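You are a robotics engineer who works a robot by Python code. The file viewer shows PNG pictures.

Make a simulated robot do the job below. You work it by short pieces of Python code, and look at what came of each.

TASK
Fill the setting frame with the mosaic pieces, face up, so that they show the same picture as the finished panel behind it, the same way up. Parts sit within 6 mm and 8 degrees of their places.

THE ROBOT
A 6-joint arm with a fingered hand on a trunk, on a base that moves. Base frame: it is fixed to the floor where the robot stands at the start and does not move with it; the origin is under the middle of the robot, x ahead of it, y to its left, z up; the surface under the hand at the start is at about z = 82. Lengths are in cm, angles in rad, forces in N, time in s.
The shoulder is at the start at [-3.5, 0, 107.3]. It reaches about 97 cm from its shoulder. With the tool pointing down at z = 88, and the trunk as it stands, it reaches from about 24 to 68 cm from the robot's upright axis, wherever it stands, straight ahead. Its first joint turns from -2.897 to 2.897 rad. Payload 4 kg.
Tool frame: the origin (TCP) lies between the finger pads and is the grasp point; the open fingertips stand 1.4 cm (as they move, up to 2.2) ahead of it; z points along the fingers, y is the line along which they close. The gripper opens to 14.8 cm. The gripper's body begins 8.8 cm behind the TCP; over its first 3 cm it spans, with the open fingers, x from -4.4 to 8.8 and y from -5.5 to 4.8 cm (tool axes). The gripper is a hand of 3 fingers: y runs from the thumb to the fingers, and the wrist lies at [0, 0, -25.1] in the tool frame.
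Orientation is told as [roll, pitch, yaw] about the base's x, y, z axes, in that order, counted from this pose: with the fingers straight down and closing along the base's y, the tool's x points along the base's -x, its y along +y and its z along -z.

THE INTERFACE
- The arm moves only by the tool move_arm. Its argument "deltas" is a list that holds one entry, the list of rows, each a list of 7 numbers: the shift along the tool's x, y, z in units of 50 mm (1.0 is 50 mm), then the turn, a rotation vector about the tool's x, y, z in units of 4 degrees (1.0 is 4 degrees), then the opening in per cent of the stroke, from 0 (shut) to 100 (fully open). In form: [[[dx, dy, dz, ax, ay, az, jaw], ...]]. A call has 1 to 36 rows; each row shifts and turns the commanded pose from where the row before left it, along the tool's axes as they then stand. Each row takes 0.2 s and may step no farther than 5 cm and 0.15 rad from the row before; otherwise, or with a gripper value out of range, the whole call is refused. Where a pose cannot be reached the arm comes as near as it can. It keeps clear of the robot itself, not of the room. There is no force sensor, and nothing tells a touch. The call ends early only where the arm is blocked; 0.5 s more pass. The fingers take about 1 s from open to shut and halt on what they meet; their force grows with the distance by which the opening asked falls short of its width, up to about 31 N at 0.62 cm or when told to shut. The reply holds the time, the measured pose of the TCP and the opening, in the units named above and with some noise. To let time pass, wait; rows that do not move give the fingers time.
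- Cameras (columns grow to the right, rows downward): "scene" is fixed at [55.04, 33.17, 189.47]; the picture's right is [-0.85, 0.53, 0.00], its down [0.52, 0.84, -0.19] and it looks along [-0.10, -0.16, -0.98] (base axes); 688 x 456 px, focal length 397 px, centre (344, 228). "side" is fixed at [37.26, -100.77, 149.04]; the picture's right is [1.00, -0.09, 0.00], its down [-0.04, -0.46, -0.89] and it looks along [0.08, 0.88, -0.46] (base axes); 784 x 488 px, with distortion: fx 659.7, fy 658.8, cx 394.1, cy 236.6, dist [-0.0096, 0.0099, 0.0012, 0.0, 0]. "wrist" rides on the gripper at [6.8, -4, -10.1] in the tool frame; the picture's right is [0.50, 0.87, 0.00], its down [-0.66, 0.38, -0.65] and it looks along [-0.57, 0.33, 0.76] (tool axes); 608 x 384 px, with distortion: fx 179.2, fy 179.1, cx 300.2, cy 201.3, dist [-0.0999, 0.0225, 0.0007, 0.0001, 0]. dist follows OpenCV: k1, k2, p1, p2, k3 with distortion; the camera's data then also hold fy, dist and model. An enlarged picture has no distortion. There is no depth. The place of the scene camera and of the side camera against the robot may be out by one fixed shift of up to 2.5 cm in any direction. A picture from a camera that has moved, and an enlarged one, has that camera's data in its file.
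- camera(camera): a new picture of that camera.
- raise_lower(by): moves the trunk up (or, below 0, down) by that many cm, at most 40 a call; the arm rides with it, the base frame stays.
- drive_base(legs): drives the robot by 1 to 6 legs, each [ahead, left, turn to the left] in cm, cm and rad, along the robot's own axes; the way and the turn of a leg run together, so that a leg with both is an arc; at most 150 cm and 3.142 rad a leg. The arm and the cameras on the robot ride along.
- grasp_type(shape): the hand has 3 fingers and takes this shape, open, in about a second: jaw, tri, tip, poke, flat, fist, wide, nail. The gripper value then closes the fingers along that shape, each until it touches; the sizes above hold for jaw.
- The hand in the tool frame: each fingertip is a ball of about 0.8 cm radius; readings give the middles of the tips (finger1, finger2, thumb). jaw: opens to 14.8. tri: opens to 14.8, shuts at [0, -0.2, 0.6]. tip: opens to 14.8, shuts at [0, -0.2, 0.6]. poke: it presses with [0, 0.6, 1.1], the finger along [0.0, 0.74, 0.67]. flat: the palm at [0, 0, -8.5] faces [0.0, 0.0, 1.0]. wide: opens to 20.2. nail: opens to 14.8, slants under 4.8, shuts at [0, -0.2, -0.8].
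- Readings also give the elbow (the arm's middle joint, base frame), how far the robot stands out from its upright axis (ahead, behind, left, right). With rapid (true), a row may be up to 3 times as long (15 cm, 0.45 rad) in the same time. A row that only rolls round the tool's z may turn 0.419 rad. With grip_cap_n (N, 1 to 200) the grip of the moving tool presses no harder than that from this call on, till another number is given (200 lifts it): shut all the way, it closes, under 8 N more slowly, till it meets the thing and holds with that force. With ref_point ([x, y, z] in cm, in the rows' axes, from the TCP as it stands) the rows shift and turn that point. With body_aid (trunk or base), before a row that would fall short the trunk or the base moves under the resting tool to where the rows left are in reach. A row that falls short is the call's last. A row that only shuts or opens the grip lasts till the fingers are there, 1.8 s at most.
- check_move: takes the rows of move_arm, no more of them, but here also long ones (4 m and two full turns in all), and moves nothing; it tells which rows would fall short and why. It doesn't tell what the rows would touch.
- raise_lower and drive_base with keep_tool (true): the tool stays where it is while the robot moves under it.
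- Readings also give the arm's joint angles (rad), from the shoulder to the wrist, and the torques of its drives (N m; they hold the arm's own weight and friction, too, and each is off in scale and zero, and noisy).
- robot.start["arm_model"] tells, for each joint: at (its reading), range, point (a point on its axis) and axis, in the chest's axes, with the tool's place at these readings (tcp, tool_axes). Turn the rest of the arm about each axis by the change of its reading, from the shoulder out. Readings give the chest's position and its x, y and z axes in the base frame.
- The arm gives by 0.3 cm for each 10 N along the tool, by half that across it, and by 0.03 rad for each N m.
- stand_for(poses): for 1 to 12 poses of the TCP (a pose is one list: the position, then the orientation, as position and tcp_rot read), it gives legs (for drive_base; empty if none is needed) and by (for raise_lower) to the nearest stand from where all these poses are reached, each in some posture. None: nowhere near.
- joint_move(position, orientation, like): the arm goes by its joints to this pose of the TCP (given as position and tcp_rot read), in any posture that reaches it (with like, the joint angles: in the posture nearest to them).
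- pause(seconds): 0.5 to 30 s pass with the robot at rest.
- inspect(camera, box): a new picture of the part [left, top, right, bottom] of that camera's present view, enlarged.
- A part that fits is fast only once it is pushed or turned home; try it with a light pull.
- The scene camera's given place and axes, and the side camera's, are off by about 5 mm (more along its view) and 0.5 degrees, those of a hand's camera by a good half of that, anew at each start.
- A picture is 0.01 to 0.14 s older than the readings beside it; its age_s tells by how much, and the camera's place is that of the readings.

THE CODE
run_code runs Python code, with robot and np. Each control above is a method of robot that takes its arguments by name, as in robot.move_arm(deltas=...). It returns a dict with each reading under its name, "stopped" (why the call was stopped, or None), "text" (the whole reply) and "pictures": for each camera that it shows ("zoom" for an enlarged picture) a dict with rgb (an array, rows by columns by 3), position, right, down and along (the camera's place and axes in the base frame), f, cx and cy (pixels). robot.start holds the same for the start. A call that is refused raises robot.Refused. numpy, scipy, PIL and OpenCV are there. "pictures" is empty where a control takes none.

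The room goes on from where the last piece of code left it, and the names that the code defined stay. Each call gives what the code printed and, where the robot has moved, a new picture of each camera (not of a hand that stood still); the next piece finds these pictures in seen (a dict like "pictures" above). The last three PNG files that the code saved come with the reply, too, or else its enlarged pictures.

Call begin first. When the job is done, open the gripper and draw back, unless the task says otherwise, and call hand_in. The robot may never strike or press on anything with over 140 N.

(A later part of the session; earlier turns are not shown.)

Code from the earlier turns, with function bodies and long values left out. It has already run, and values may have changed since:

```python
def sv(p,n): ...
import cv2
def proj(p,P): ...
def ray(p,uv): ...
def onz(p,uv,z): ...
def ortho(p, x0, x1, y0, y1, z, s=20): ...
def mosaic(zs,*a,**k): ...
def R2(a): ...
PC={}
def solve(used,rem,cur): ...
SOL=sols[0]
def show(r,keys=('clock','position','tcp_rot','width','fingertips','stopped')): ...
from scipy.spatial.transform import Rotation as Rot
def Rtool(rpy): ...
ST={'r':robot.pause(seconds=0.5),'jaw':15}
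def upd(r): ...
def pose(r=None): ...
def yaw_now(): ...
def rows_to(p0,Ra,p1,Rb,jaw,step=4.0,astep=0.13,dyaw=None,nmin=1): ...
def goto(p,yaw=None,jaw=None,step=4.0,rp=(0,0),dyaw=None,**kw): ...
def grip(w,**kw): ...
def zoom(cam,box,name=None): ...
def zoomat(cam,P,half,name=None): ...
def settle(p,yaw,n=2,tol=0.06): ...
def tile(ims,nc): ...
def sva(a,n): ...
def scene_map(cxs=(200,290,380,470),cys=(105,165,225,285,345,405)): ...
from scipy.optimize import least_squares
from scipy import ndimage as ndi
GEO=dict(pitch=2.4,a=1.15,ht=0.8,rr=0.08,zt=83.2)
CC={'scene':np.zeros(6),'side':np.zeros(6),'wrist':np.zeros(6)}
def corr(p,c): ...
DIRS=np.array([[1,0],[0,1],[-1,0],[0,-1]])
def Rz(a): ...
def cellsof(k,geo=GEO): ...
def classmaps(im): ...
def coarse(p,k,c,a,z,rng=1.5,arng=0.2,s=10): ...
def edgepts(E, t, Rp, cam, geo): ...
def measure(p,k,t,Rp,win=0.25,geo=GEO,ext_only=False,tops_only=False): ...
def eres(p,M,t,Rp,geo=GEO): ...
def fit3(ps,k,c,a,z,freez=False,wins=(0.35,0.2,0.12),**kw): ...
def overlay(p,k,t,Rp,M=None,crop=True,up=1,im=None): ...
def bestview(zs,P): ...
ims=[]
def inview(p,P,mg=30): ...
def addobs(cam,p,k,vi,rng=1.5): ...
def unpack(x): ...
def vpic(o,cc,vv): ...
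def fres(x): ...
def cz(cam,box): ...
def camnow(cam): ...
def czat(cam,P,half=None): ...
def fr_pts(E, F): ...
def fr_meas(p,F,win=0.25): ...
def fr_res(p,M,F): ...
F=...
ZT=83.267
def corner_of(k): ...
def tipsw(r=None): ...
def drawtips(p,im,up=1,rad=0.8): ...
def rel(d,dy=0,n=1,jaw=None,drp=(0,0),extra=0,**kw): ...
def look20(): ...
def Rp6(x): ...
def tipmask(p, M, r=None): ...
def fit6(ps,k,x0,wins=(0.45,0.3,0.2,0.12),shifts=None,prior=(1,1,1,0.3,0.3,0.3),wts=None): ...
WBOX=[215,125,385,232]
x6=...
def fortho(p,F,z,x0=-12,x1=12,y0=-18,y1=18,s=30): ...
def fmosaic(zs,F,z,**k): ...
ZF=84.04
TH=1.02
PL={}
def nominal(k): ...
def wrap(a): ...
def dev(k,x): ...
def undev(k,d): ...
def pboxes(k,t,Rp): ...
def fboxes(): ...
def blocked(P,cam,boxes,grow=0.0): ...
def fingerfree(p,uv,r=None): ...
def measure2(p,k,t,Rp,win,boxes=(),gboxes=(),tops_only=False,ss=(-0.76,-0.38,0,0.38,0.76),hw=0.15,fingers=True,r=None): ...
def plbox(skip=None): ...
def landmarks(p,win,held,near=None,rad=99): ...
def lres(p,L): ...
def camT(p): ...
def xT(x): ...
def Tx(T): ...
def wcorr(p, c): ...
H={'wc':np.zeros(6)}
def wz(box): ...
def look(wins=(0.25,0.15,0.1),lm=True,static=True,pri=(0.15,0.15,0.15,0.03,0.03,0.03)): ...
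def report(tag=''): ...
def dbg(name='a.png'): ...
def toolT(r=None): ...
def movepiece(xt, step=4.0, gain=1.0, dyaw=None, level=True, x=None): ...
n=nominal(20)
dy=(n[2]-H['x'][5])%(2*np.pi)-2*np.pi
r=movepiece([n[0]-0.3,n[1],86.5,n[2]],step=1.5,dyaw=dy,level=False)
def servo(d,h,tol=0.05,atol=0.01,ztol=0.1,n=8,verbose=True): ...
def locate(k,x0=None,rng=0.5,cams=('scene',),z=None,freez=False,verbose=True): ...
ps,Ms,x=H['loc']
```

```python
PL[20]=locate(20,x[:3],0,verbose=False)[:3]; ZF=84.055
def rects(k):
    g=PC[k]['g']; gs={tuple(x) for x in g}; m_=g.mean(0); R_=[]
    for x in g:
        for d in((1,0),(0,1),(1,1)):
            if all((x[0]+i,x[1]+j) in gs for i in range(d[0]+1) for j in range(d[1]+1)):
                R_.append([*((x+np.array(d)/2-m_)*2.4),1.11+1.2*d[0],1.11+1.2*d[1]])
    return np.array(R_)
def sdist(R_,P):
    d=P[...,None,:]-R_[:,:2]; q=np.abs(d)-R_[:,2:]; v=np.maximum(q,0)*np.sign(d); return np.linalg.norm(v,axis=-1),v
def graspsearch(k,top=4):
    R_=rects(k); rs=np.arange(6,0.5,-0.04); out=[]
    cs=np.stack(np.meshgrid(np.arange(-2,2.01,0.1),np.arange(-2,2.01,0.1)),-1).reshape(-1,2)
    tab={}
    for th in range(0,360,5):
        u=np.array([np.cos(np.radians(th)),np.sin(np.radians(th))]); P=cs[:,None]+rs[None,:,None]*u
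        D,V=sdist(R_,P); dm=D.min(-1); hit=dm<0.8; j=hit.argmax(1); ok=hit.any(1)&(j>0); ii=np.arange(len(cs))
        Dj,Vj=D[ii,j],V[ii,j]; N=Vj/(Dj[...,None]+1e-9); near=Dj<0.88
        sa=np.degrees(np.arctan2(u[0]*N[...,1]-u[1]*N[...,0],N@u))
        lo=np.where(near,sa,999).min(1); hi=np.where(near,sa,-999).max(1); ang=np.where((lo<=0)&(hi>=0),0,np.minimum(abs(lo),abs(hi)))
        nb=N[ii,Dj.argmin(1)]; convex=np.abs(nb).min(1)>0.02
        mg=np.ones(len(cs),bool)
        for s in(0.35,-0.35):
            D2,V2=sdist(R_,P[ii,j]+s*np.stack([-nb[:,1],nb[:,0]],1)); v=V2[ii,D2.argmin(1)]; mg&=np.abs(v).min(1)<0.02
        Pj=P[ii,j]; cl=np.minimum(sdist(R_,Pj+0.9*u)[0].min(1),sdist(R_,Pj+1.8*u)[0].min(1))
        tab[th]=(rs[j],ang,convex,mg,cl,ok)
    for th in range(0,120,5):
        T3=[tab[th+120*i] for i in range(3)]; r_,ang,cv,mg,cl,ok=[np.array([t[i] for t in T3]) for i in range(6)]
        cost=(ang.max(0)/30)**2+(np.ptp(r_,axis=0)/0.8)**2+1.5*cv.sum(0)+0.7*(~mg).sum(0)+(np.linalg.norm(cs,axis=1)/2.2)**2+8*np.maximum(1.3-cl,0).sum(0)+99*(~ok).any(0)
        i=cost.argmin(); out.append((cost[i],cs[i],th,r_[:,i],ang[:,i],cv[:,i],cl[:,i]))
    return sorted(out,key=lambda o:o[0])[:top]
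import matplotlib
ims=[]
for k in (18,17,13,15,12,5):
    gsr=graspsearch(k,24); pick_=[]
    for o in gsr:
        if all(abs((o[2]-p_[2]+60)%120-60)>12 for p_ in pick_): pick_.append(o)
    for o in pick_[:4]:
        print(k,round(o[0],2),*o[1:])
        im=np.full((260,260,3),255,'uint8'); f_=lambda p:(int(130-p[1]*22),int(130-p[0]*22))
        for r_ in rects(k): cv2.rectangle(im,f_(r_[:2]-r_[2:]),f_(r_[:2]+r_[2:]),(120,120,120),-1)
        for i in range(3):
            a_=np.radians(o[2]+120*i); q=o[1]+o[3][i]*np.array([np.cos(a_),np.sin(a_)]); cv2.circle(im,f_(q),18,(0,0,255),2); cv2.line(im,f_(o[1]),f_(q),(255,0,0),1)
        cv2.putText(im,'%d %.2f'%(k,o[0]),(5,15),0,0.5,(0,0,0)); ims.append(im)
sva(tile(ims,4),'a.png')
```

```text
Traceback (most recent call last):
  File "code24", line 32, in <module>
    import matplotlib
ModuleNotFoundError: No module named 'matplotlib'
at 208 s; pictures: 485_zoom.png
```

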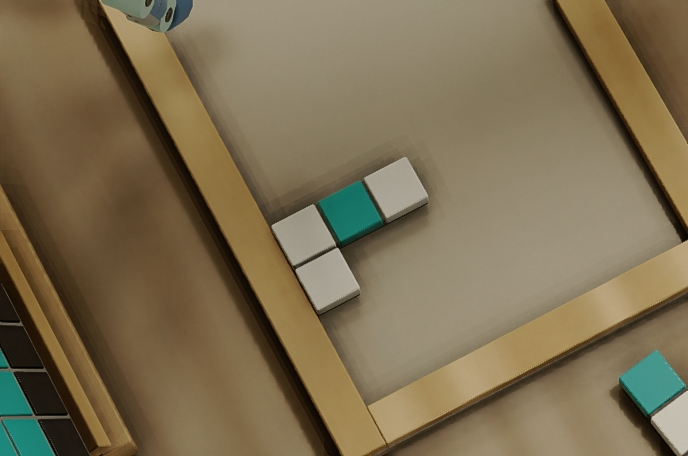

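```python
ims=[]; GS={}
for k in (18,17,13,15,12,5):
    gsr=graspsearch(k,24); pick_=[]
    for o in gsr:
        if all(abs((o[2]-p_[2]+60)%120-60)>12 for p_ in pick_): pick_.append(o)
    GS[k]=pick_
    for o in pick_[:4]:
        print(k,round(o[0],2),*o[1:])
        im=np.full((260,260,3),255,'uint8'); f_=lambda p:(int(130-p[1]*22),int(130-p[0]*22))
        for r_ in rects(k): cv2.rectangle(im,f_(r_[:2]-r_[2:]),f_(r_[:2]+r_[2:]),(120,120,120),-1)
        for i in range(3):
            a_=np.radians(o[2]+120*i); q=o[1]+o[3][i]*np.array([np.cos(a_),np.sin(a_)]); cv2.circle(im,f_(q),18,(0,0,255),2); cv2.line(im,f_(o[1]),f_(q),(255,0,0),1)
        cv2.putText(im,'%d %.2f'%(k,o[0]),(5,15),0,0.5,(0,0,0)); ims.append(im)
sva(tile(ims,4),'a.png')
```

```text
18 0.58 [-0.4 -1.3] 40 [2.2  2.24 2.44] [ 0.     8.888 10.   ] [False False False] [1.383 1.641 1.679]
18 0.95 [ 0.  -1.8] 55 [2.32 2.48 2.08] [0. 5. 0.] [False False False] [1.337 1.657 1.591]
18 2.52 [0.5 0.8] 90 [4.08 3.44 3.68] [ 0.     1.939 30.   ] [False False False] [1.67  1.549 1.556]
18 2.56 [-0.7 -0.7] 25 [2.2 2.2 3. ] [25. 35.  5.] [False False False] [1.3   1.529 1.675]
17 0.65 [-0.2 -0.8] 40 [3.52 3.72 3.56] [15.851 20.    10.   ] [False False False] [1.476 1.631 1.682]
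17 0.65 [-0.2  0.8] 80 [3.56 3.72 3.52] [10.    20.    15.851] [False False False] [1.682 1.631 1.476]
17 1.33 [-0.2  0. ] 0 [2.68 2.2  2.2 ] [0. 0. 0.] [False False False] [1.67 1.24 1.24]
17 4.45 [ 0.1 -0.8] 55 [4.2  3.8  3.84] [55.     5.    24.044] [False False False] [1.315 1.672 1.634]
13 2.04 [ 0.8 -1.3] 60 [2.32 2.68 2.08] [ 0.  0. 30.] [False False False] [1.3   1.39  1.571]
13 2.04 [-0.8  1.3] 0 [2.68 2.08 2.32] [ 0. 30.  0.] [False False False] [1.39  1.571 1.3  ]
13 2.17 [-0.9  0. ] 35 [3.4  3.76 3.12] [35. 25.  5.] [False False False] [1.52  1.613 1.695]
13 2.17 [0.9 0. ] 95 [3.12 3.4  3.76] [ 5. 35. 25.] [False False False] [1.695 1.52  1.613]
15 0.52 [-0.4 -0.1] 70 [3.64 3.48 3.6 ] [20.    10.    17.641] [False False False] [1.616 1.683 1.477]
15 0.82 [ 1.3 -0.1] 110 [3.64 3.6  3.52] [20.    14.011 10.   ] [False False False] [1.616 1.477 1.663]
15 1.34 [-0.7  0.4] 30 [3.56 3.6  3.24] [30. 30.  0.] [False False False] [1.575 1.57  1.67 ]
15 2.18 [-0.8  0.5] 55 [3.44 3.04 3.68] [35.  5. 25.] [False False False] [1.508 1.695 1.581]
12 1.13 [0.  0.2] 30 [3.56 3.56 3.28] [30. 30.  0.] [False False False] [1.557 1.557 1.67 ]
12 1.13 [0.2 0. ] 60 [3.56 3.28 3.56] [30.  0. 30.] [False False False] [1.557 1.67  1.557]
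12 1.13 [-0.2  0. ] 0 [3.28 3.56 3.56] [ 0. 30. 30.] [False False False] [1.67  1.557 1.557]
12 1.13 [ 0.  -0.2] 90 [3.28 3.56 3.56] [ 0. 30. 30.] [False False False] [1.67  1.557 1.557]
5 1.59 [ 0.4 -0.4] 35 [3.6  3.6  3.92] [35.    24.174  5.   ] [False False False] [1.536 1.608 1.692]
5 1.59 [0.4 0.4] 85 [3.92 3.6  3.6 ] [ 5.    24.174 35.   ] [False False False] [1.692 1.608 1.536]
5 3.05 [ 0.9 -0.7] 50 [3.8  3.8  3.84] [50. 10. 20.] [False False False] [1.371 1.659 1.644]
5 3.05 [0.9 0.7] 70 [3.84 3.8  3.8 ] [20. 10. 50.] [False False False] [1.644 1.659 1.371]
at 208 s; pictures: a.png
```

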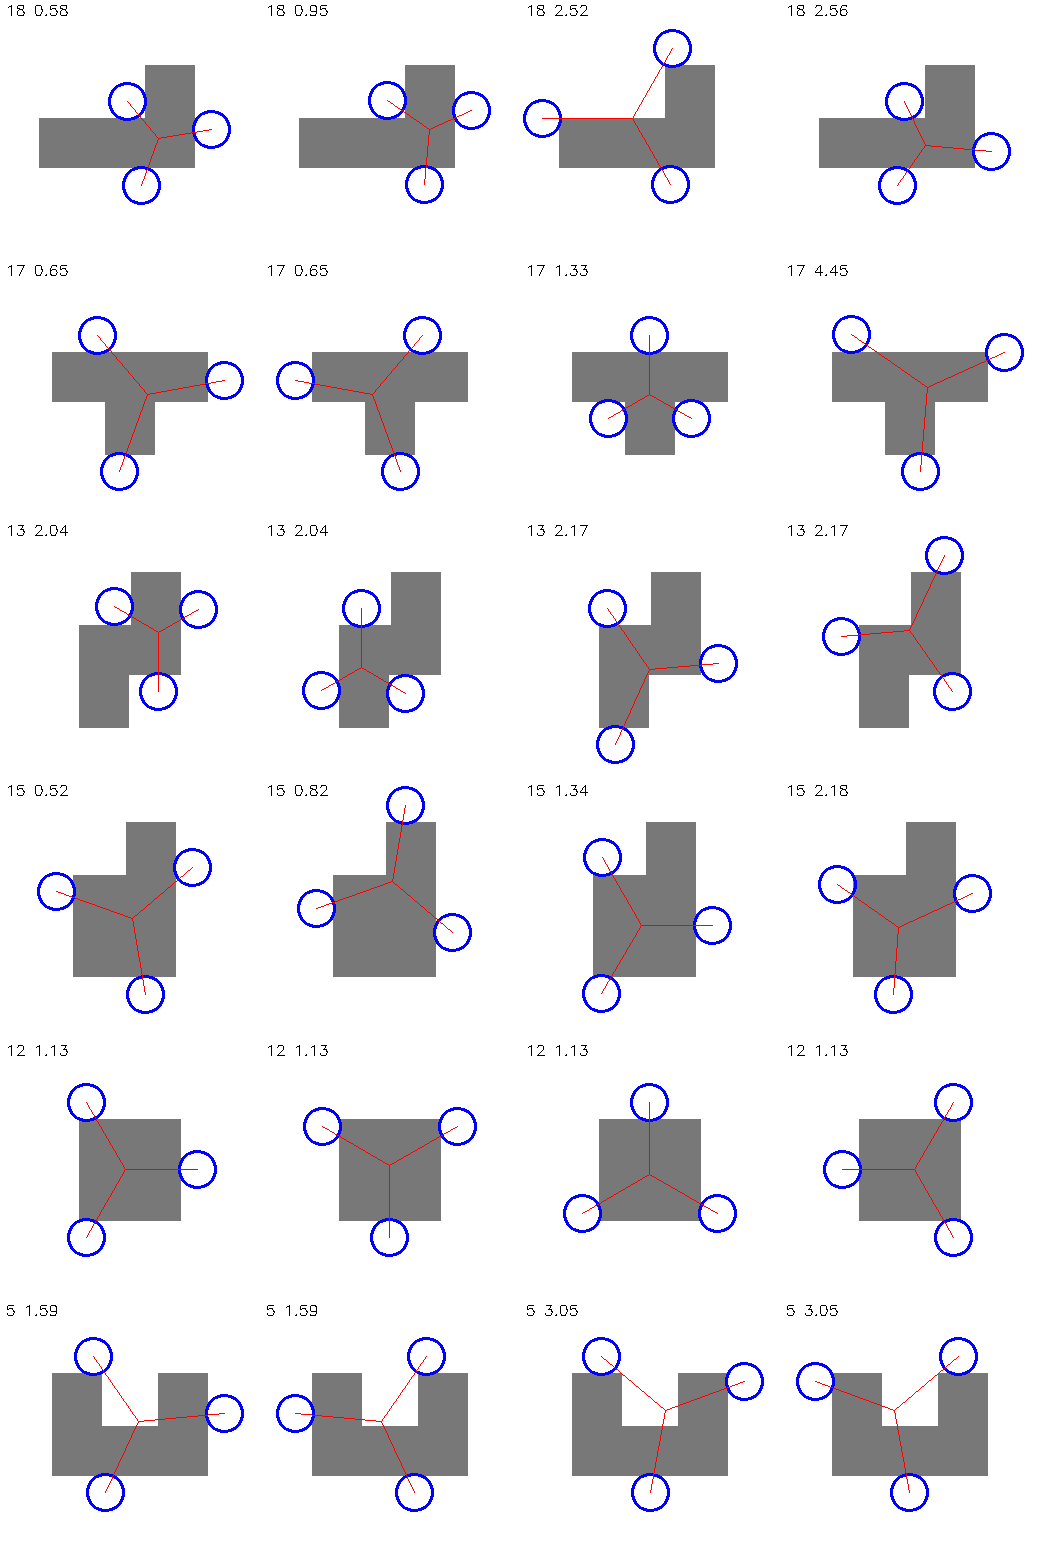

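```python
def r2w(r): return float(np.clip((r-0.3)/0.085,5,100))
def radii(r=None): t=np.array((r or ST['r'])['fingertips']); return np.hypot(t[:,0],t[:,1])
def j7_for(P,yaw,base=None):
    b=np.array(ST['r']['robot x, y, heading']) if base is None else np.array(base)
    q=R2(b[2]).T@(np.array(P[:2])-b[:2]); az=np.arctan2(q[1],q[0]+3.5)
    return wrap(-1.53+az*1.0-(yaw-b[2]))
def turn_to(P,yaw):
    # yaw change that keeps the last joint inside its range
    r=ST['r']; jn=r['joint angles'][6]; jt=j7_for(P,yaw); d=wrap(yaw-yaw_now())
    daz=wrap(j7_for(P,0)-j7_for(r['position'],0))
    return min((d,d-2*np.pi,d+2*np.pi),key=lambda dd:abs(jn+daz-dd-jt))
def travel(P,yaw,step=4.0,**kw): return goto(P,yaw,step=step,dyaw=turn_to(P,yaw),**kw)
def findtable(k,rng=1.0):
    c,a=PC[k]['c'],PC[k]['a']; p=czat('scene',[*c,ZT]); s_,c,a=coarse(p,k,c,a,ZT,rng,0.2)
    if s_<0.7: print('piece',k,'not found',s_); return False
    x,Ms,e,n=fit3([p],k,c,a,ZT,wins=(0.25,0.15,0.1)); mv=np.linalg.norm(x[:2]-PC[k]['c'])
    if mv>0.15: print('piece',k,'differs by',round(mv,2))
    PC[k]['c']=x[:2]; PC[k]['a']=float(x[2]); return True
def wristfit(k,x0,z,first=False):
    c=camnow('wrist'); u,v=proj(c,np.array([*x0[:2],z])); half=95
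    p=wz([u-half,max(v-half*.63,0),u+half,max(v-half*.63,0)+half*1.26]); x=np.array([*x0,z])
    if first:
        s_,c_,a_=coarse(p,k,x0[:2],x0[2],z,first,0.1); x[:3]=[*c_,a_]
        if s_<0.5: print('wrist: poor match',s_); return None
    for win in (0.3,0.2,0.1):
        M=measure2(p,k,x[[0,1,3]],Rz(x[2]),win)
        x=least_squares(lambda x:np.concatenate([eres(p,M,x[[0,1,3]],Rz(x[2])),[(x[3]-z)*0.25]]),x,loss='soft_l1',f_scale=0.015).x
    H['wf']=(p,M,x); return x
def hand_for(x,G,j):
    return np.array(x[:2])+R2(x[2])@G[1], wrap(x[2]+np.radians(G[2]+120*j)+np.pi/2)
def choose(k,G,pref=None,goal=None):
    x=np.array([*PC[k]['c'],PC[k]['a']]); n=nominal(k) if goal is None else goal; o=[]
    for j in range(3):
        P,yw=hand_for(x,G,j); P2,yw2=hand_for(n,G,j); a,b=j7_for(P,yw),j7_for(P2,yw2,base=(0,0,0))
        o.append((j,round(yw,2),round(yw2,2),round(a,2),round(b,2)))
    ok=[t for t in o if abs(t[3])<2.8 and abs(t[4])<2.75]
    return min(ok,key=lambda t:abs(t[3]-t[4])+0.3*abs(t[4]))[0],o
def pick(k,G,j,off=0.15,cap=5,z=None,lift=1.2,first=0.8,ropen=0.85):
    z=ZT if z is None else z
    x=np.array([*PC[k]['c'],PC[k]['a']]); P,yw=hand_for(x,G,j); ST['jaw']=r2w(max(G[3])+ropen)
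    if np.linalg.norm(pose()[0][:2]-P)>1.5 or abs(wrap(yaw_now()-yw))>0.1: travel([*P,z+5.5],yw)
    goto([*P,z+2.6],yw,step=2)
    x4=wristfit(k,x,z,first=first)
    if x4 is None: return False
    P,yw=hand_for(x4,G,j); goto([*P,x4[3]+1.7],yw,step=1)
    x4=wristfit(k,x4[:3],z); zg=0.56+off
    for i in range(4):
        P,yw=hand_for(x4,G,j); goto([*P,x4[3]+zg+(0.1 if i==0 else 0)],yw,step=0.5); x4=wristfit(k,x4[:3],z)
        P,yw=hand_for(x4,G,j); e=pose()[0]-[*P,x4[3]+zg]
        if np.abs(e[:2]).max()<0.16 and abs(e[2])<0.08: break
    print('pre',x4,'err',e,'tilt',ST['r']['tcp_rot'][:2],'radii',radii())
    H['k']=k; H['T']=np.linalg.inv(camT(H['wf'][0]))@xT([x4[0],x4[1],x4[3],0,0,x4[2]]); H['wc']=np.zeros(6); H['G']=(G,j)
    grip(0,grip_cap_n=cap); print('closed',radii(),ST['r']['width'])
    look(wins=(0.4,0.25,0.15,0.1),lm=False,static=False,pri=(0.3,0.3,0.05,0.01,0.01,0.1)); print(' shift',H['slip'],H['q'])
    rel([0,0,lift],n=4,extra=1); look(wins=(0.4,0.25,0.15,0.1),lm=False,pri=(0.3,0.3,0.3,0.1,0.1,0.1)); held(); return True
def held():
    tw=tipsw(); x=H['x']; up=(tw-x[:3])@Rp6(x)[:,2]; H['rad']=radii(); H['up']=up
    print('held',x,'tips over top',up,'radii',radii(),'slip',H['slip'],H['q'])
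goto([42,-5,92],yaw_now())
print(findtable(15)); G=GS[15][0]; j,o=choose(15,G); print(j,o)
pick(15,G,j,off=0.15,cap=5); H['ww']=[];H['L']=[]; dbg()
```

```text
True
2 [(0, np.float64(2.17), np.float64(1.16), np.float64(-3.02), np.float64(-2.66)), (1, np.float64(-2.02), np.float64(-3.03), np.float64(1.17), np.float64(1.53)), (2, np.float64(0.08), np.float64(-0.93), np.float64(-0.92), np.float64(-0.56))]
pre [47.085 40.758 -0.62  83.274] err [-0.271 -0.129  0.166] tilt [-0.002, 0.002] radii [4.381 4.405 4.39 ]
closed [3.254 3.337 3.29 ] 4.94
 shift [-0.143 -0.114 -0.022  0.006  0.008  0.005] [(43, 0.006)]
held [46.658 40.399 83.933 -0.063 -0.105 -0.489] tips over top [1.07  0.497 0.604] radii [2.363 2.821 2.9  ] slip [-0.158 -0.263 -0.456 -0.068 -0.126  0.125] [(41, 0.008), (11, 0.017), (6, 0.001)]
at 220 s; pictures: scene, wrist, side, a.png
```

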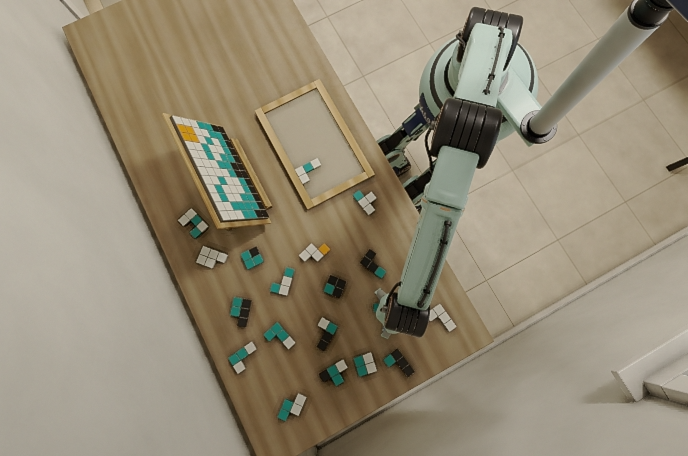

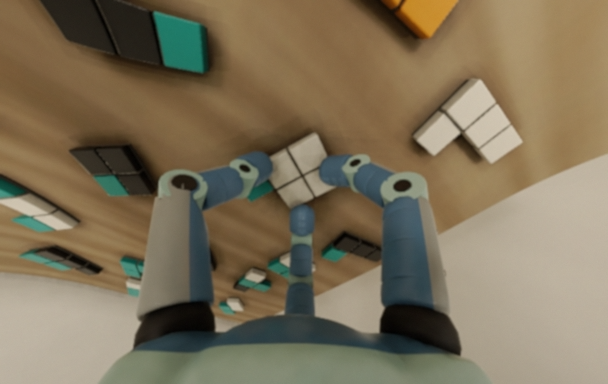

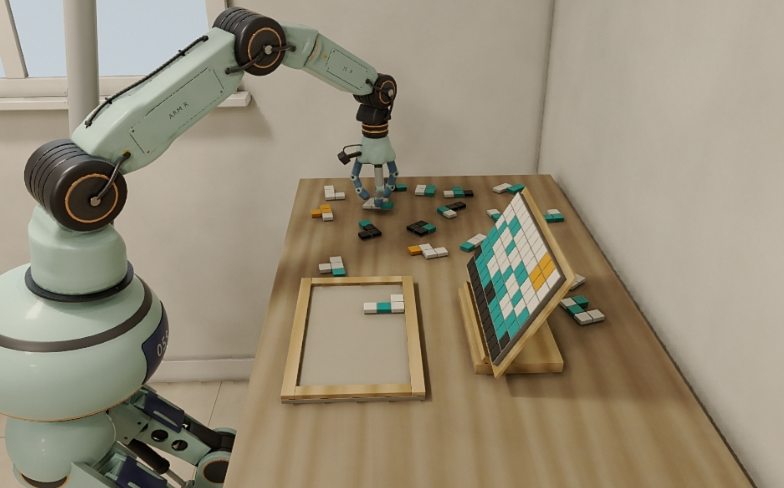

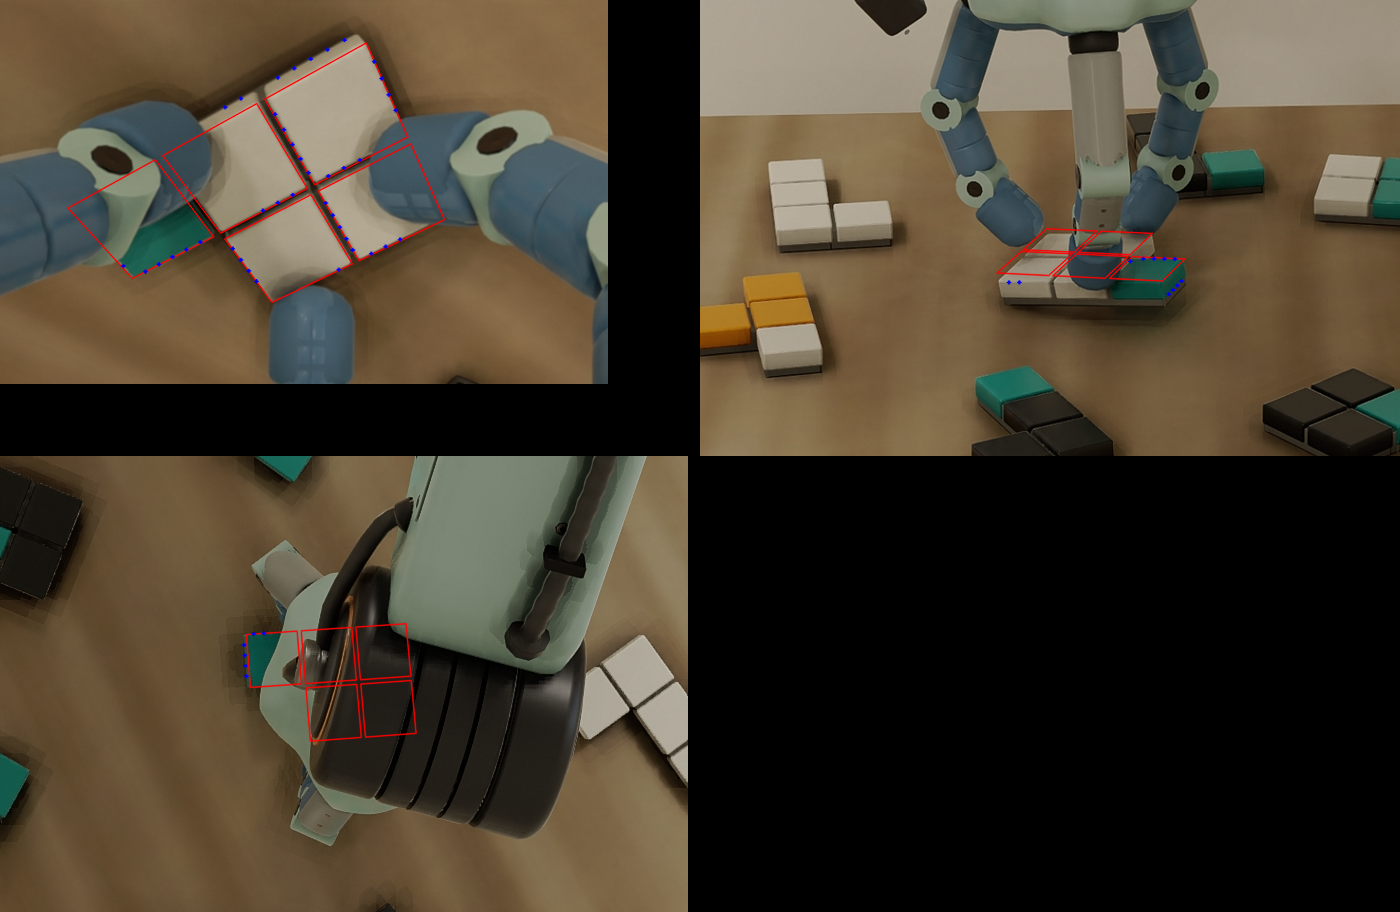

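```python
rel([0,0,-0.45],n=2); grip(50); rel([0,0,2.2],n=2)
x4=wristfit(15,H['x'][[0,1,5]],ZT,first=0.8); print(x4); PC[15]['c']=x4[:2]; PC[15]['a']=x4[2]
rng_=np.random.default_rng(0); cmd=np.zeros(3); log=[]
for i in range(40):
    tgt=rng_.uniform(-0.25,0.25,3) if i<28 else cmd+np.array([0,0,0.12*(-1)**i]); d=tgt-cmd; cmd=tgt
    r=rel(d,n=1+(i%2),extra=(i//2)%2*2); xx=wristfit(15,x4[:3],ZT)
    log.append(np.concatenate([cmd,r['position'],np.array(r['position'])-(xx[[0,1,3]]-x4[[0,1,3]])]))
log=np.array(log); e=log[:,6:9]-log[:,:3]; e-=e.mean(0)
print(e.round(2).T); print('sd true-cmd',e.std(0),'lag1',[np.corrcoef(e[1:,i],e[:-1,i])[0,1].round(2) for i in range(3)],'sd read-true',(log[:,3:6]-log[:,6:9]).std(0))
dc=np.diff(log[:,:3],axis=0); print('dep on step',[np.polyfit(dc[:,i],e[1:,i],1)[0].round(2) for i in range(3)])
for a in range(4): print(a,e[a::4].std(0))
sva(overlay(H['wf'][0],15,xx[[0,1,3]],Rz(xx[2]),H['wf'][1]),'a.png')
```

```text
[46.696 40.431 -0.505 83.325]
[[ 0.01  0.05  0.17 -0.07  0.02  0.05 -0.03  0.2   0.15 -0.06 -0.03 -0.08 -0.01 -0.03 -0.15  0.15 -0.02  0.1   0.06  0.14  0.05  0.12 -0.01 -0.02
   0.01 -0.07 -0.01 -0.15 -0.03  0.03  0.03 -0.07 -0.28 -0.15 -0.15  0.02 -0.18  0.06  0.1   0.1 ]
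 [-0.04  0.03  0.1  -0.04  0.04 -0.07 -0.04  0.04  0.08 -0.21 -0.11 -0.1   0.09  0.17 -0.14 -0.01 -0.07 -0.    0.   -0.17 -0.04  0.04 -0.03  0.09
   0.    0.04  0.04 -0.02 -0.01 -0.01  0.03 -0.18  0.23  0.02  0.01  0.02 -0.02 -0.05  0.13  0.11]
 [ 0.03 -0.03  0.1   0.08  0.02  0.14 -0.14  0.03 -0.11  0.12 -0.14 -0.02 -0.19 -0.03  0.07  0.01  0.04 -0.05 -0.08  0.05 -0.02  0.23  0.03  0.09
   0.12  0.11 -0.05  0.16 -0.02 -0.23 -0.01 -0.02  0.01  0.07 -0.04 -0.06 -0.06 -0.08 -0.1  -0.02]]
sd true-cmd [0.103 0.09  0.095] lag1 [np.float64(0.25), np.float64(-0.1), np.float64(-0.01)] sd read-true [0.064 0.065 0.056]
dep on step [np.float64(0.11), np.float64(-0.11), np.float64(0.03)]
0 [0.114 0.085 0.082]
1 [0.08  0.091 0.127]
2 [0.095 0.081 0.08 ]
3 [0.111 0.094 0.064]
at 251 s; pictures: scene, wrist, side, a.png
```

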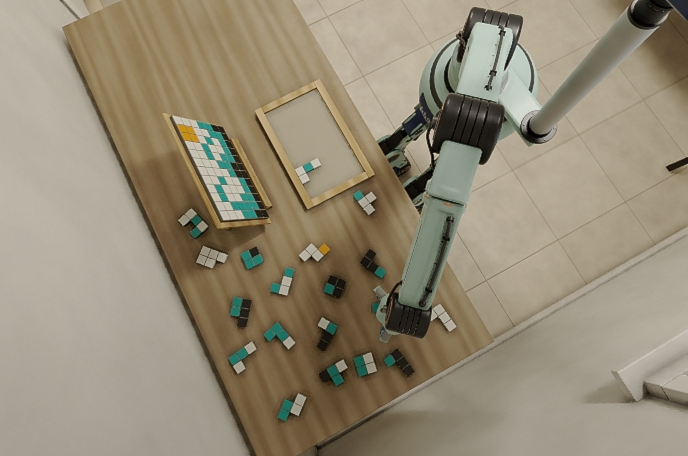

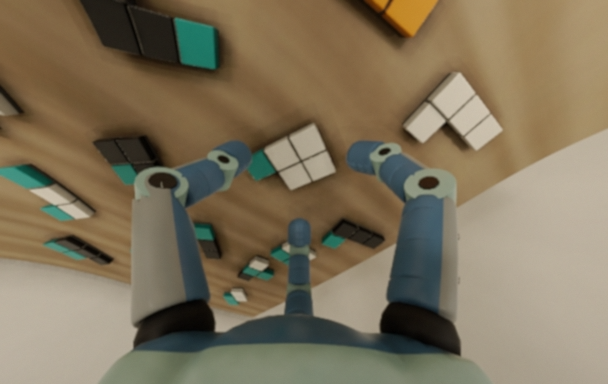

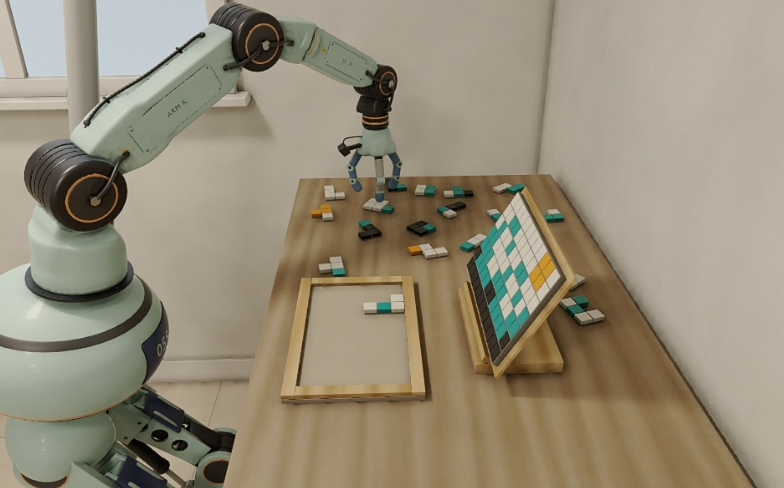

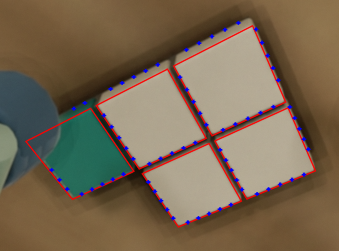

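```python
def true_():
    xx=wristfit(15,x4[:3],ZT); return np.array(ST['r']['position'])-(xx[[0,1,3]]-x4[[0,1,3]])
a=true_()
print('creep rows')
for d,n in (([0,0,-0.6],15),([0,0,0.6],15),([0,0,-0.6],20),([0,0,0.6],30),([0.2,0,0],8),([0,0.2,0],8),([-0.2,0,0],8),([0,-0.2,0],8)):
    r=rel(d,n=n); b=true_(); print(d,n,(b-a).round(2)); a=b
print('single tiny calls')
for i in range(8):
    r=rel([0,0,-0.04]); b=true_(); print((b-a).round(2),end=' '); a=b
print('\ntrunk')
for by in (0.6,-0.6,0.6,-0.6):
    try:
        r=upd(robot.raise_lower(by=by)); b=true_(); print(by,(b-a).round(2),r['chest position']); a=b
    except robot.Refused as ex: print(ex)
sva(H['wf'][0]['rgb'][::4,::4],'a.png')
```

```text
creep rows
[0, 0, -0.6] 15 [ 0.    0.03 -0.51]
[0, 0, 0.6] 15 [ 0.13 -0.19  0.64]
[0, 0, -0.6] 20 [-0.25  0.02 -0.74]
[0, 0, 0.6] 30 [ 0.07 -0.12  0.67]
[0.2, 0, 0] 8 [-0.03  0.12  0.26]
[0, 0.2, 0] 8 [ 0.24 -0.07 -0.32]
[-0.2, 0, 0] 8 [-0.15  0.26  0.15]
[0, -0.2, 0] 8 [-0.19 -0.09 -0.09]
single tiny calls
[ 0.14 -0.24 -0.07] [0.   0.01 0.01] [-0.12  0.01  0.05] [ 0.05  0.2  -0.24] [-0.  0. -0.] [-0.01 -0.1   0.07] [ 0.08 -0.05 -0.31] [ 0.   -0.03 -0.02] 
trunk
0.6 [-0.17  0.09  0.83] [-6.38, -0.02, 108.08]
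-0.6 [ 0.07  0.13 -0.58] [-6.37, 0.1, 107.82]
0.6 [-0.07 -0.13  0.56] [-6.43, -0.12, 108.24]
-0.6 [ 0.23  0.16 -0.47] [-6.41, -0.02, 107.83]
at 281 s; pictures: scene, wrist, side, a.png
```

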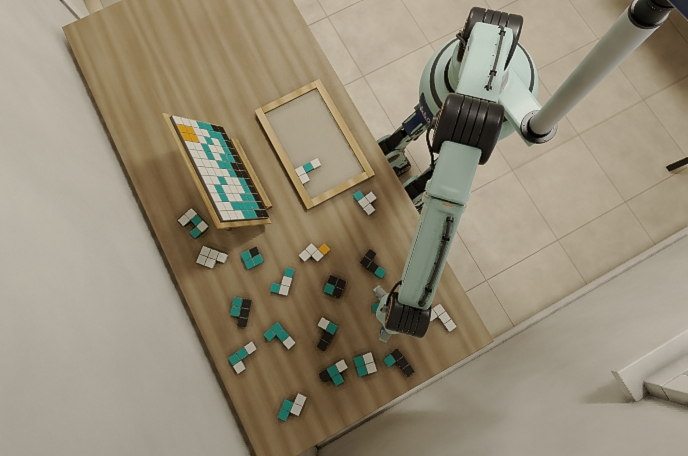

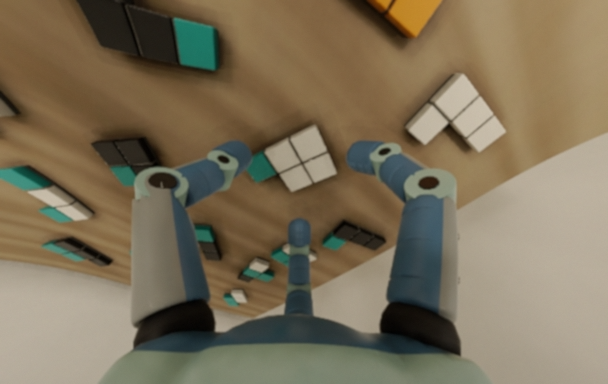

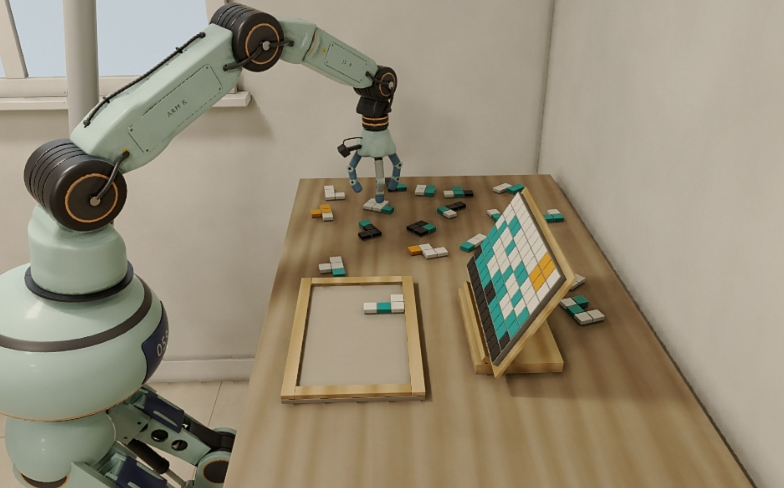

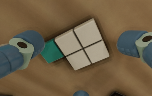

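```python
def nudge(d,drot=None,hop=0.0,n=1):
    # shift the commanded pose by d (base axes); hop lifts first and comes down again
    p0,Ra=pose(); d=np.array(d,float); j=float(ST['jaw']); rv=np.zeros(3) if drot is None else np.degrees(Ra.T@np.array(drot))/4
    f=lambda v,r_:[float(x) for x in list(Ra.T@v/5)+list(r_)]+[j]
    if hop: rows=[f(np.array([0,0,hop]),np.zeros(3)),f(np.array([d[0],d[1],0]),rv),f(np.array([0,0,d[2]-hop]),np.zeros(3))]
    else:
        if np.linalg.norm(d)<0.07: ST['dz']=-ST.get('dz',1); d=d+[0,0,0.07*(np.sign(d[2]) if abs(d[2])>0.02 else ST['dz'])]
        rows=[f(d/n,rv/n)]*n
    upd(robot.move_arm(deltas=[rows+[[0,0,0,0,0,0,j]]])); return d
def pregrasp(k,G,j,off,z,first=0.8,ropen=0.85,ztol=0.05):
    x=np.array([*PC[k]['c'],PC[k]['a']]); P,yw=hand_for(x,G,j); ST['jaw']=r2w(max(G[3])+ropen)
    if np.linalg.norm(pose()[0][:2]-P)>1.5 or abs(wrap(yaw_now()-yw))>0.15: travel([*P,z+5.5],yw)
    goto([*P,z+2.8],yw,step=2)
    x4=wristfit(k,x,z,first=first)
    if x4 is None: return None
    def err(zo):
        P,yw=hand_for(x4,G,j); return pose()[0]-[*P,x4[3]+zo],wrap(yaw_now()-yw)
    zg=0.56+off; b=None; cnt=0; zo=2.8
    for i,zn in enumerate([2.0,1.9,zg+0.25]+[zg]*14):
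        e,ey=err(zo); cnt+=1; b=e if b is None else b+(e-b)/min(cnt,5)
        if zo==zg and np.abs(e[:2]).max()<0.17 and abs(e[2])<ztol: break
        rp=np.array(ST['r']['tcp_rot'][:2]); dr=None
        if abs(ey)>0.02 or np.abs(rp).max()>0.012:
            dr=Rot.from_matrix(Rtool([0,0,yaw_now()-ey])@pose()[1].T).as_rotvec()
        want=-b+[0,0,zn-zo]; d=nudge(want,dr,n=1+int(abs(zn-zo)/0.6)); b=b+d-[0,0,zn-zo]; zo=zn
        x4=wristfit(k,x4[:3],z)
    print('pre',i,x4,'err',e,'radii',radii())
    H['k']=k; H['T']=np.linalg.inv(camT(H['wf'][0]))@xT([x4[0],x4[1],x4[3],0,0,x4[2]]); H['wc']=np.zeros(6); H['G']=(G,j)
    return x4
def pick(k,G,j,off=0.0,cap=4,z=None,lift=1.2,**kw):
    z=ZT if z is None else z
    if pregrasp(k,G,j,off,z,**kw) is None: return False
    grip(0,grip_cap_n=cap); print('closed',radii(),ST['r']['width'],'tip z',np.array(ST['r']['fingertips'])[:,2])
    look(wins=(0.4,0.25,0.15,0.1),lm=False,static=False,pri=(0.3,0.3,0.05,0.01,0.01,0.1)); print(' shift',H['slip'],H['q'])
    rel([0,0,lift],n=4,extra=1); look(wins=(0.4,0.25,0.15,0.1),lm=False,pri=(0.3,0.3,0.3,0.1,0.1,0.1)); held(); return True
pick(15,G,2,off=0.0,cap=4); dbg()
```

```text
pre 8 [46.858 40.409 -0.503 83.282] err [ 0.011 -0.074 -0.032] radii [4.376 4.533 4.48 ]
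closed [3.34  3.538 3.3  ] 5.0 tip z [0.69 0.61 0.6 ]
 shift [0.084 0.099 0.014 0.004 0.006 0.037] [(46, 0.005)]
held [46.814 40.239 83.663 -0.107  0.017 -0.467] tips over top [0.727 0.873 0.378] radii [2.333 2.482 2.261] slip [-0.005 -0.037 -1.097 -0.111  0.01  -0.   ] [(24, 0.003), (6, 0.035), (6, 0.015)]
at 290 s; pictures: scene, wrist, side, a.png
```

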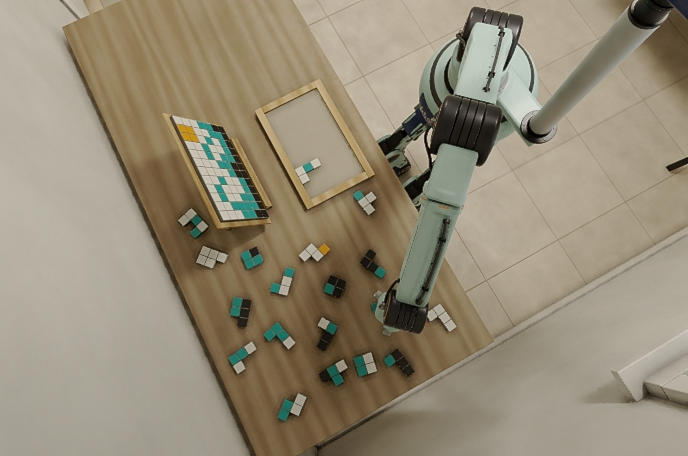

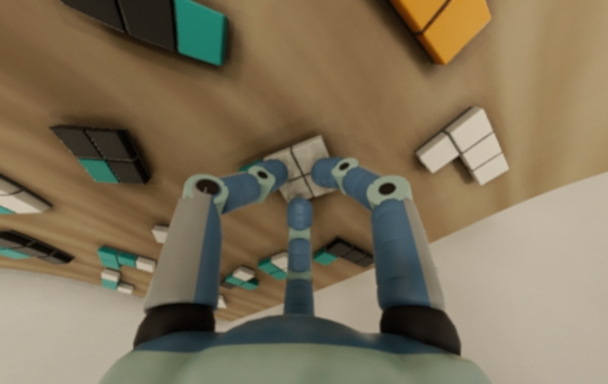

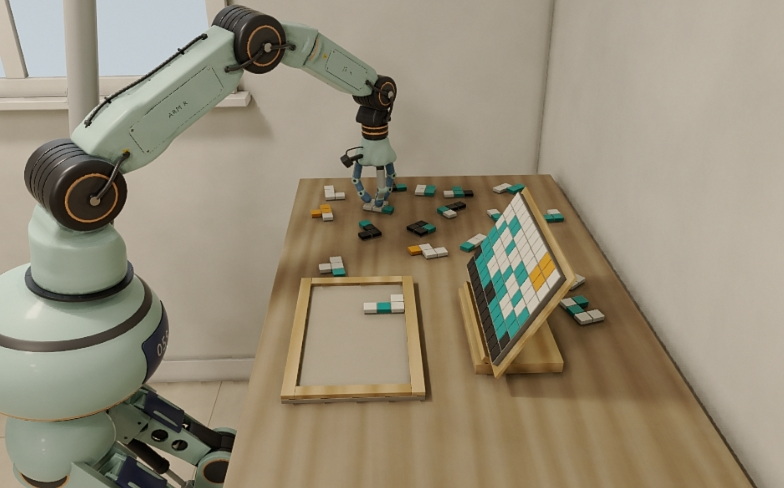

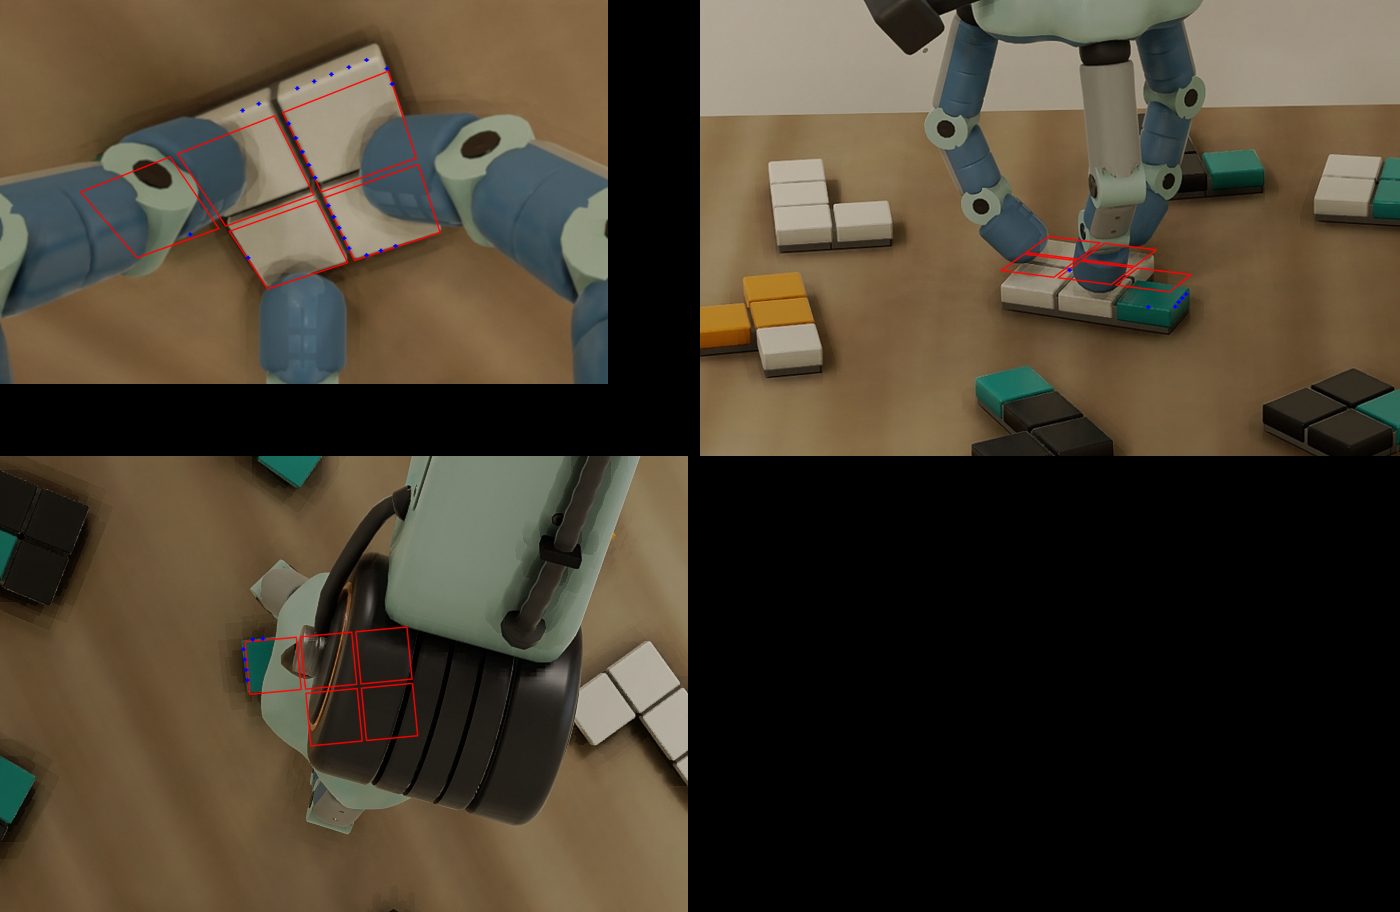

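```python
def redo(k):
    grip(r2w(max(H['G'][0][3])+0.85)); rel([0,0,2.2],n=2)
    x4=wristfit(k,H['x'][[0,1,5]],ZT,first=1.0); PC[k]['c']=x4[:2]; PC[k]['a']=x4[2]; return x4
def trial(k,G,j,off,cap,steps=(0.3,0.3,0.3,0.4),w=0,**kw):
    x4=pregrasp(k,G,j,off,ZT,**kw); ims=[]
    def snap(tag):
        look(wins=(0.4,0.25,0.15,0.1),lm=False,static=False,pri=(0.3,0.3,0.3,0.05,0.05,0.1)); x=H['x']; up=(tipsw()-x[:3])@Rp6(x)[:,2]
        print(tag,'z %.2f'%x[2],'tilt',x[3:5],'up',up.round(2),'r',radii().round(2),'tz',np.array(ST['r']['fingertips'])[:,2],'w',ST['r']['width'],H['q'])
        p=czat('side',[*x4[:2],84]); u,v=proj(p,np.array([*x4[:2],84])).astype(int); ims.append(drawtips(p,p['rgb'].astype('uint8').copy())[max(v-100,0):v+80,u-150:u+150])
    snap('open'); grip(w,grip_cap_n=cap); snap('shut'); upd(robot.pause(seconds=1)); snap('wait')
    for s in steps: rel([0,0,s],extra=2); snap('lift')
    sva(cv2.resize(tile(ims,4),None,fx=1.4,fy=1.4,interpolation=cv2.INTER_CUBIC),'a.png')
redo(15); trial(15,G,2,-0.2,10,ztol=0.07)
```

```text
pre 7 [46.692 40.112 -0.448 83.22 ] err [-0.048  0.105  0.05 ] radii [4.516 4.482 4.42 ]
open z 83.21 tilt [0.01  0.006] up [-0.31 -0.17 -0.13] r [4.52 4.48 4.42] tz [0.69 0.54 0.62] w 7.34 [(61, 0.007)]
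shut z 83.21 tilt [0.007 0.009] up [-0.22 -0.24 -0.12] r [3.32 3.44 3.35] tz [0.61 0.63 0.58] w 5.08 [(47, 0.006)]
wait z 83.28 tilt [0.003 0.023] up [-0.21 -0.3  -0.09] r [3.05 3.44 3.23] tz [0.47 0.64 0.46] w 5.07 [(43, 0.007)]
lift z 83.57 tilt [0.002 0.027] up [-0.28 -0.35 -0.16] r [3.05 3.49 3.23] tz [0.47 0.63 0.46] w 5.07 [(44, 0.005)]
lift z 83.83 tilt [0.002 0.026] up [-0.21 -0.27 -0.08] r [3.05 3.49 3.23] tz [0.47 0.63 0.46] w 5.07 [(43, 0.005)]
lift z 84.21 tilt [-0.003  0.023] up [-0.29 -0.36 -0.2 ] r [3.05 3.49 3.23] tz [0.47 0.63 0.46] w 5.04 [(44, 0.005)]
lift z 84.65 tilt [-0.002  0.018] up [-0.36 -0.47 -0.28] r [3.05 3.49 3.23] tz [0.47 0.63 0.46] w 5.06 [(45, 0.005)]
at 302 s; pictures: scene, wrist, side, a.png
```

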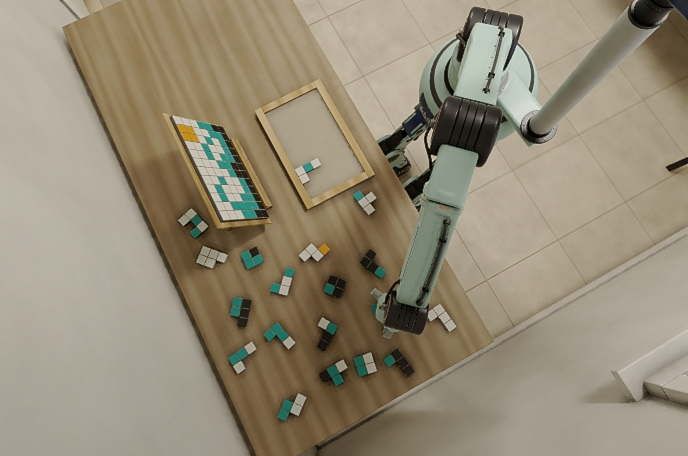

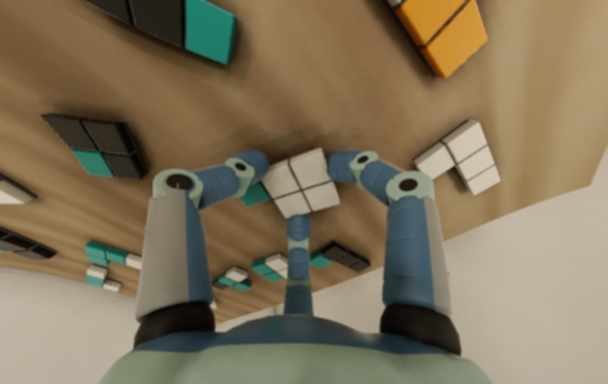

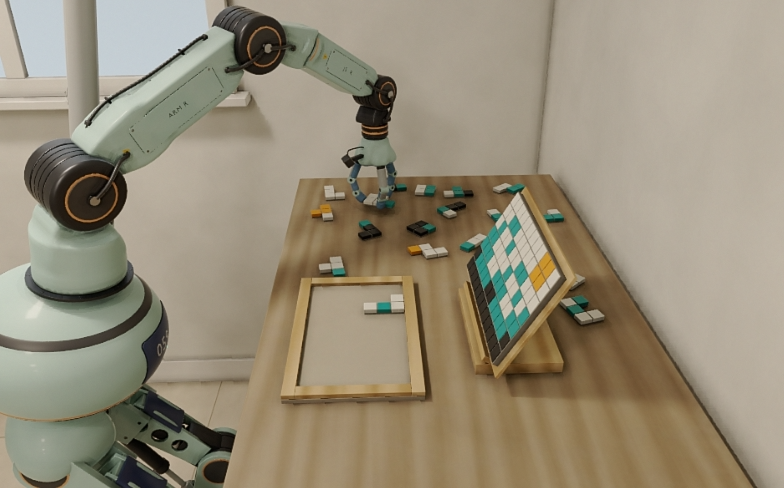

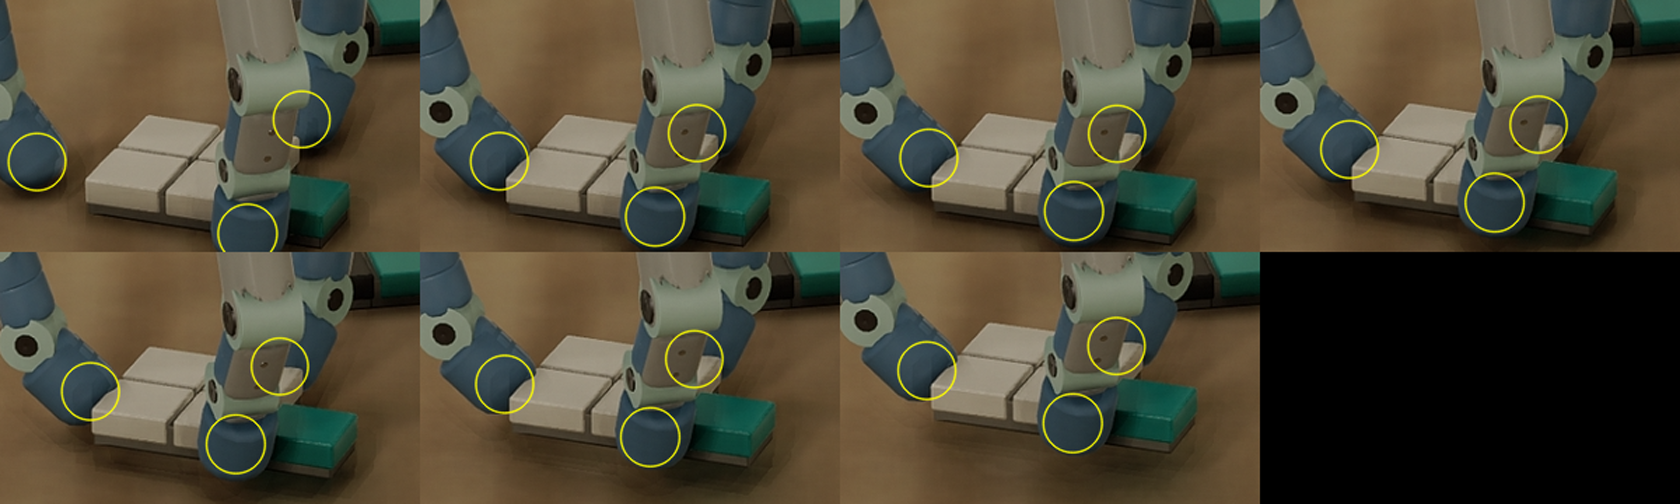

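```python
print(robot.inspect(camera='wrist',box=WBOX).keys())
def wz(box):
    r=robot.inspect(camera='wrist',box=[int(round(b)) for b in box]); p=corr(r['pictures']['zoom'],CC['wrist'])
    if 'position' in r and 'fingertips' in r: ST['r']=r
    p['cam']='wrist'; p['tcp']=np.array(ST['r']['position']); p['f32']=np.asarray(p['rgb']).astype('float32'); return p
def putdown(z=ZT):
    rel([0,0,z+0.08-H['x'][2]],n=3)
putdown(); redo(15); trial(15,G,2,0.15,10,ztol=0.05)
```

```text
dict_keys(['stopped', 'text', '3.43 times; it has an f, cx and cy of its own', 'pictures'])
pre 4 [46.9   40.162 -0.406 83.304] err [-0.093 -0.018  0.026] radii [4.329 4.529 4.51 ]
open z 83.30 tilt [0.009 0.007] up [0.17 0.13 0.26] r [4.33 4.53 4.51] tz [0.49 0.63 0.53] w 7.35 [(62, 0.007)]
shut z 83.33 tilt [0.004 0.008] up [0.23 0.27 0.3 ] r [3.06 3.22 3.28] tz [0.46 0.51 0.47] w 5.07 [(43, 0.005)]
wait z 83.32 tilt [0.004 0.008] up [0.27 0.36 0.3 ] r [3.06 3.1  3.2 ] tz [0.46 0.46 0.51] w 4.99 [(43, 0.005)]
lift z 83.35 tilt [-0.001  0.005] up [0.47 0.57 0.47] r [2.6  2.89 3.08] tz [0.5  0.46 0.54] w 4.51 [(39, 0.005)]
lift z 83.54 tilt [ 0.023 -0.047] up [1.02 0.53 0.63] r [1.63 2.62 2.86] tz [0.16 0.49 0.53] w 4.26 [(37, 0.008)]
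lift z 83.69 tilt [ 0.018 -0.128] up [1.34 0.65 0.75] r [1.63 2.61 2.86] tz [0.16 0.46 0.53] w 4.27 [(40, 0.009)]
lift z 84.09 tilt [ 0.014 -0.225] up [1.49 0.61 0.67] r [1.63 2.56 2.86] tz [0.16 0.4  0.53] w 4.25 [(42, 0.006)]
at 314 s; pictures: scene, wrist, side, a.png
```

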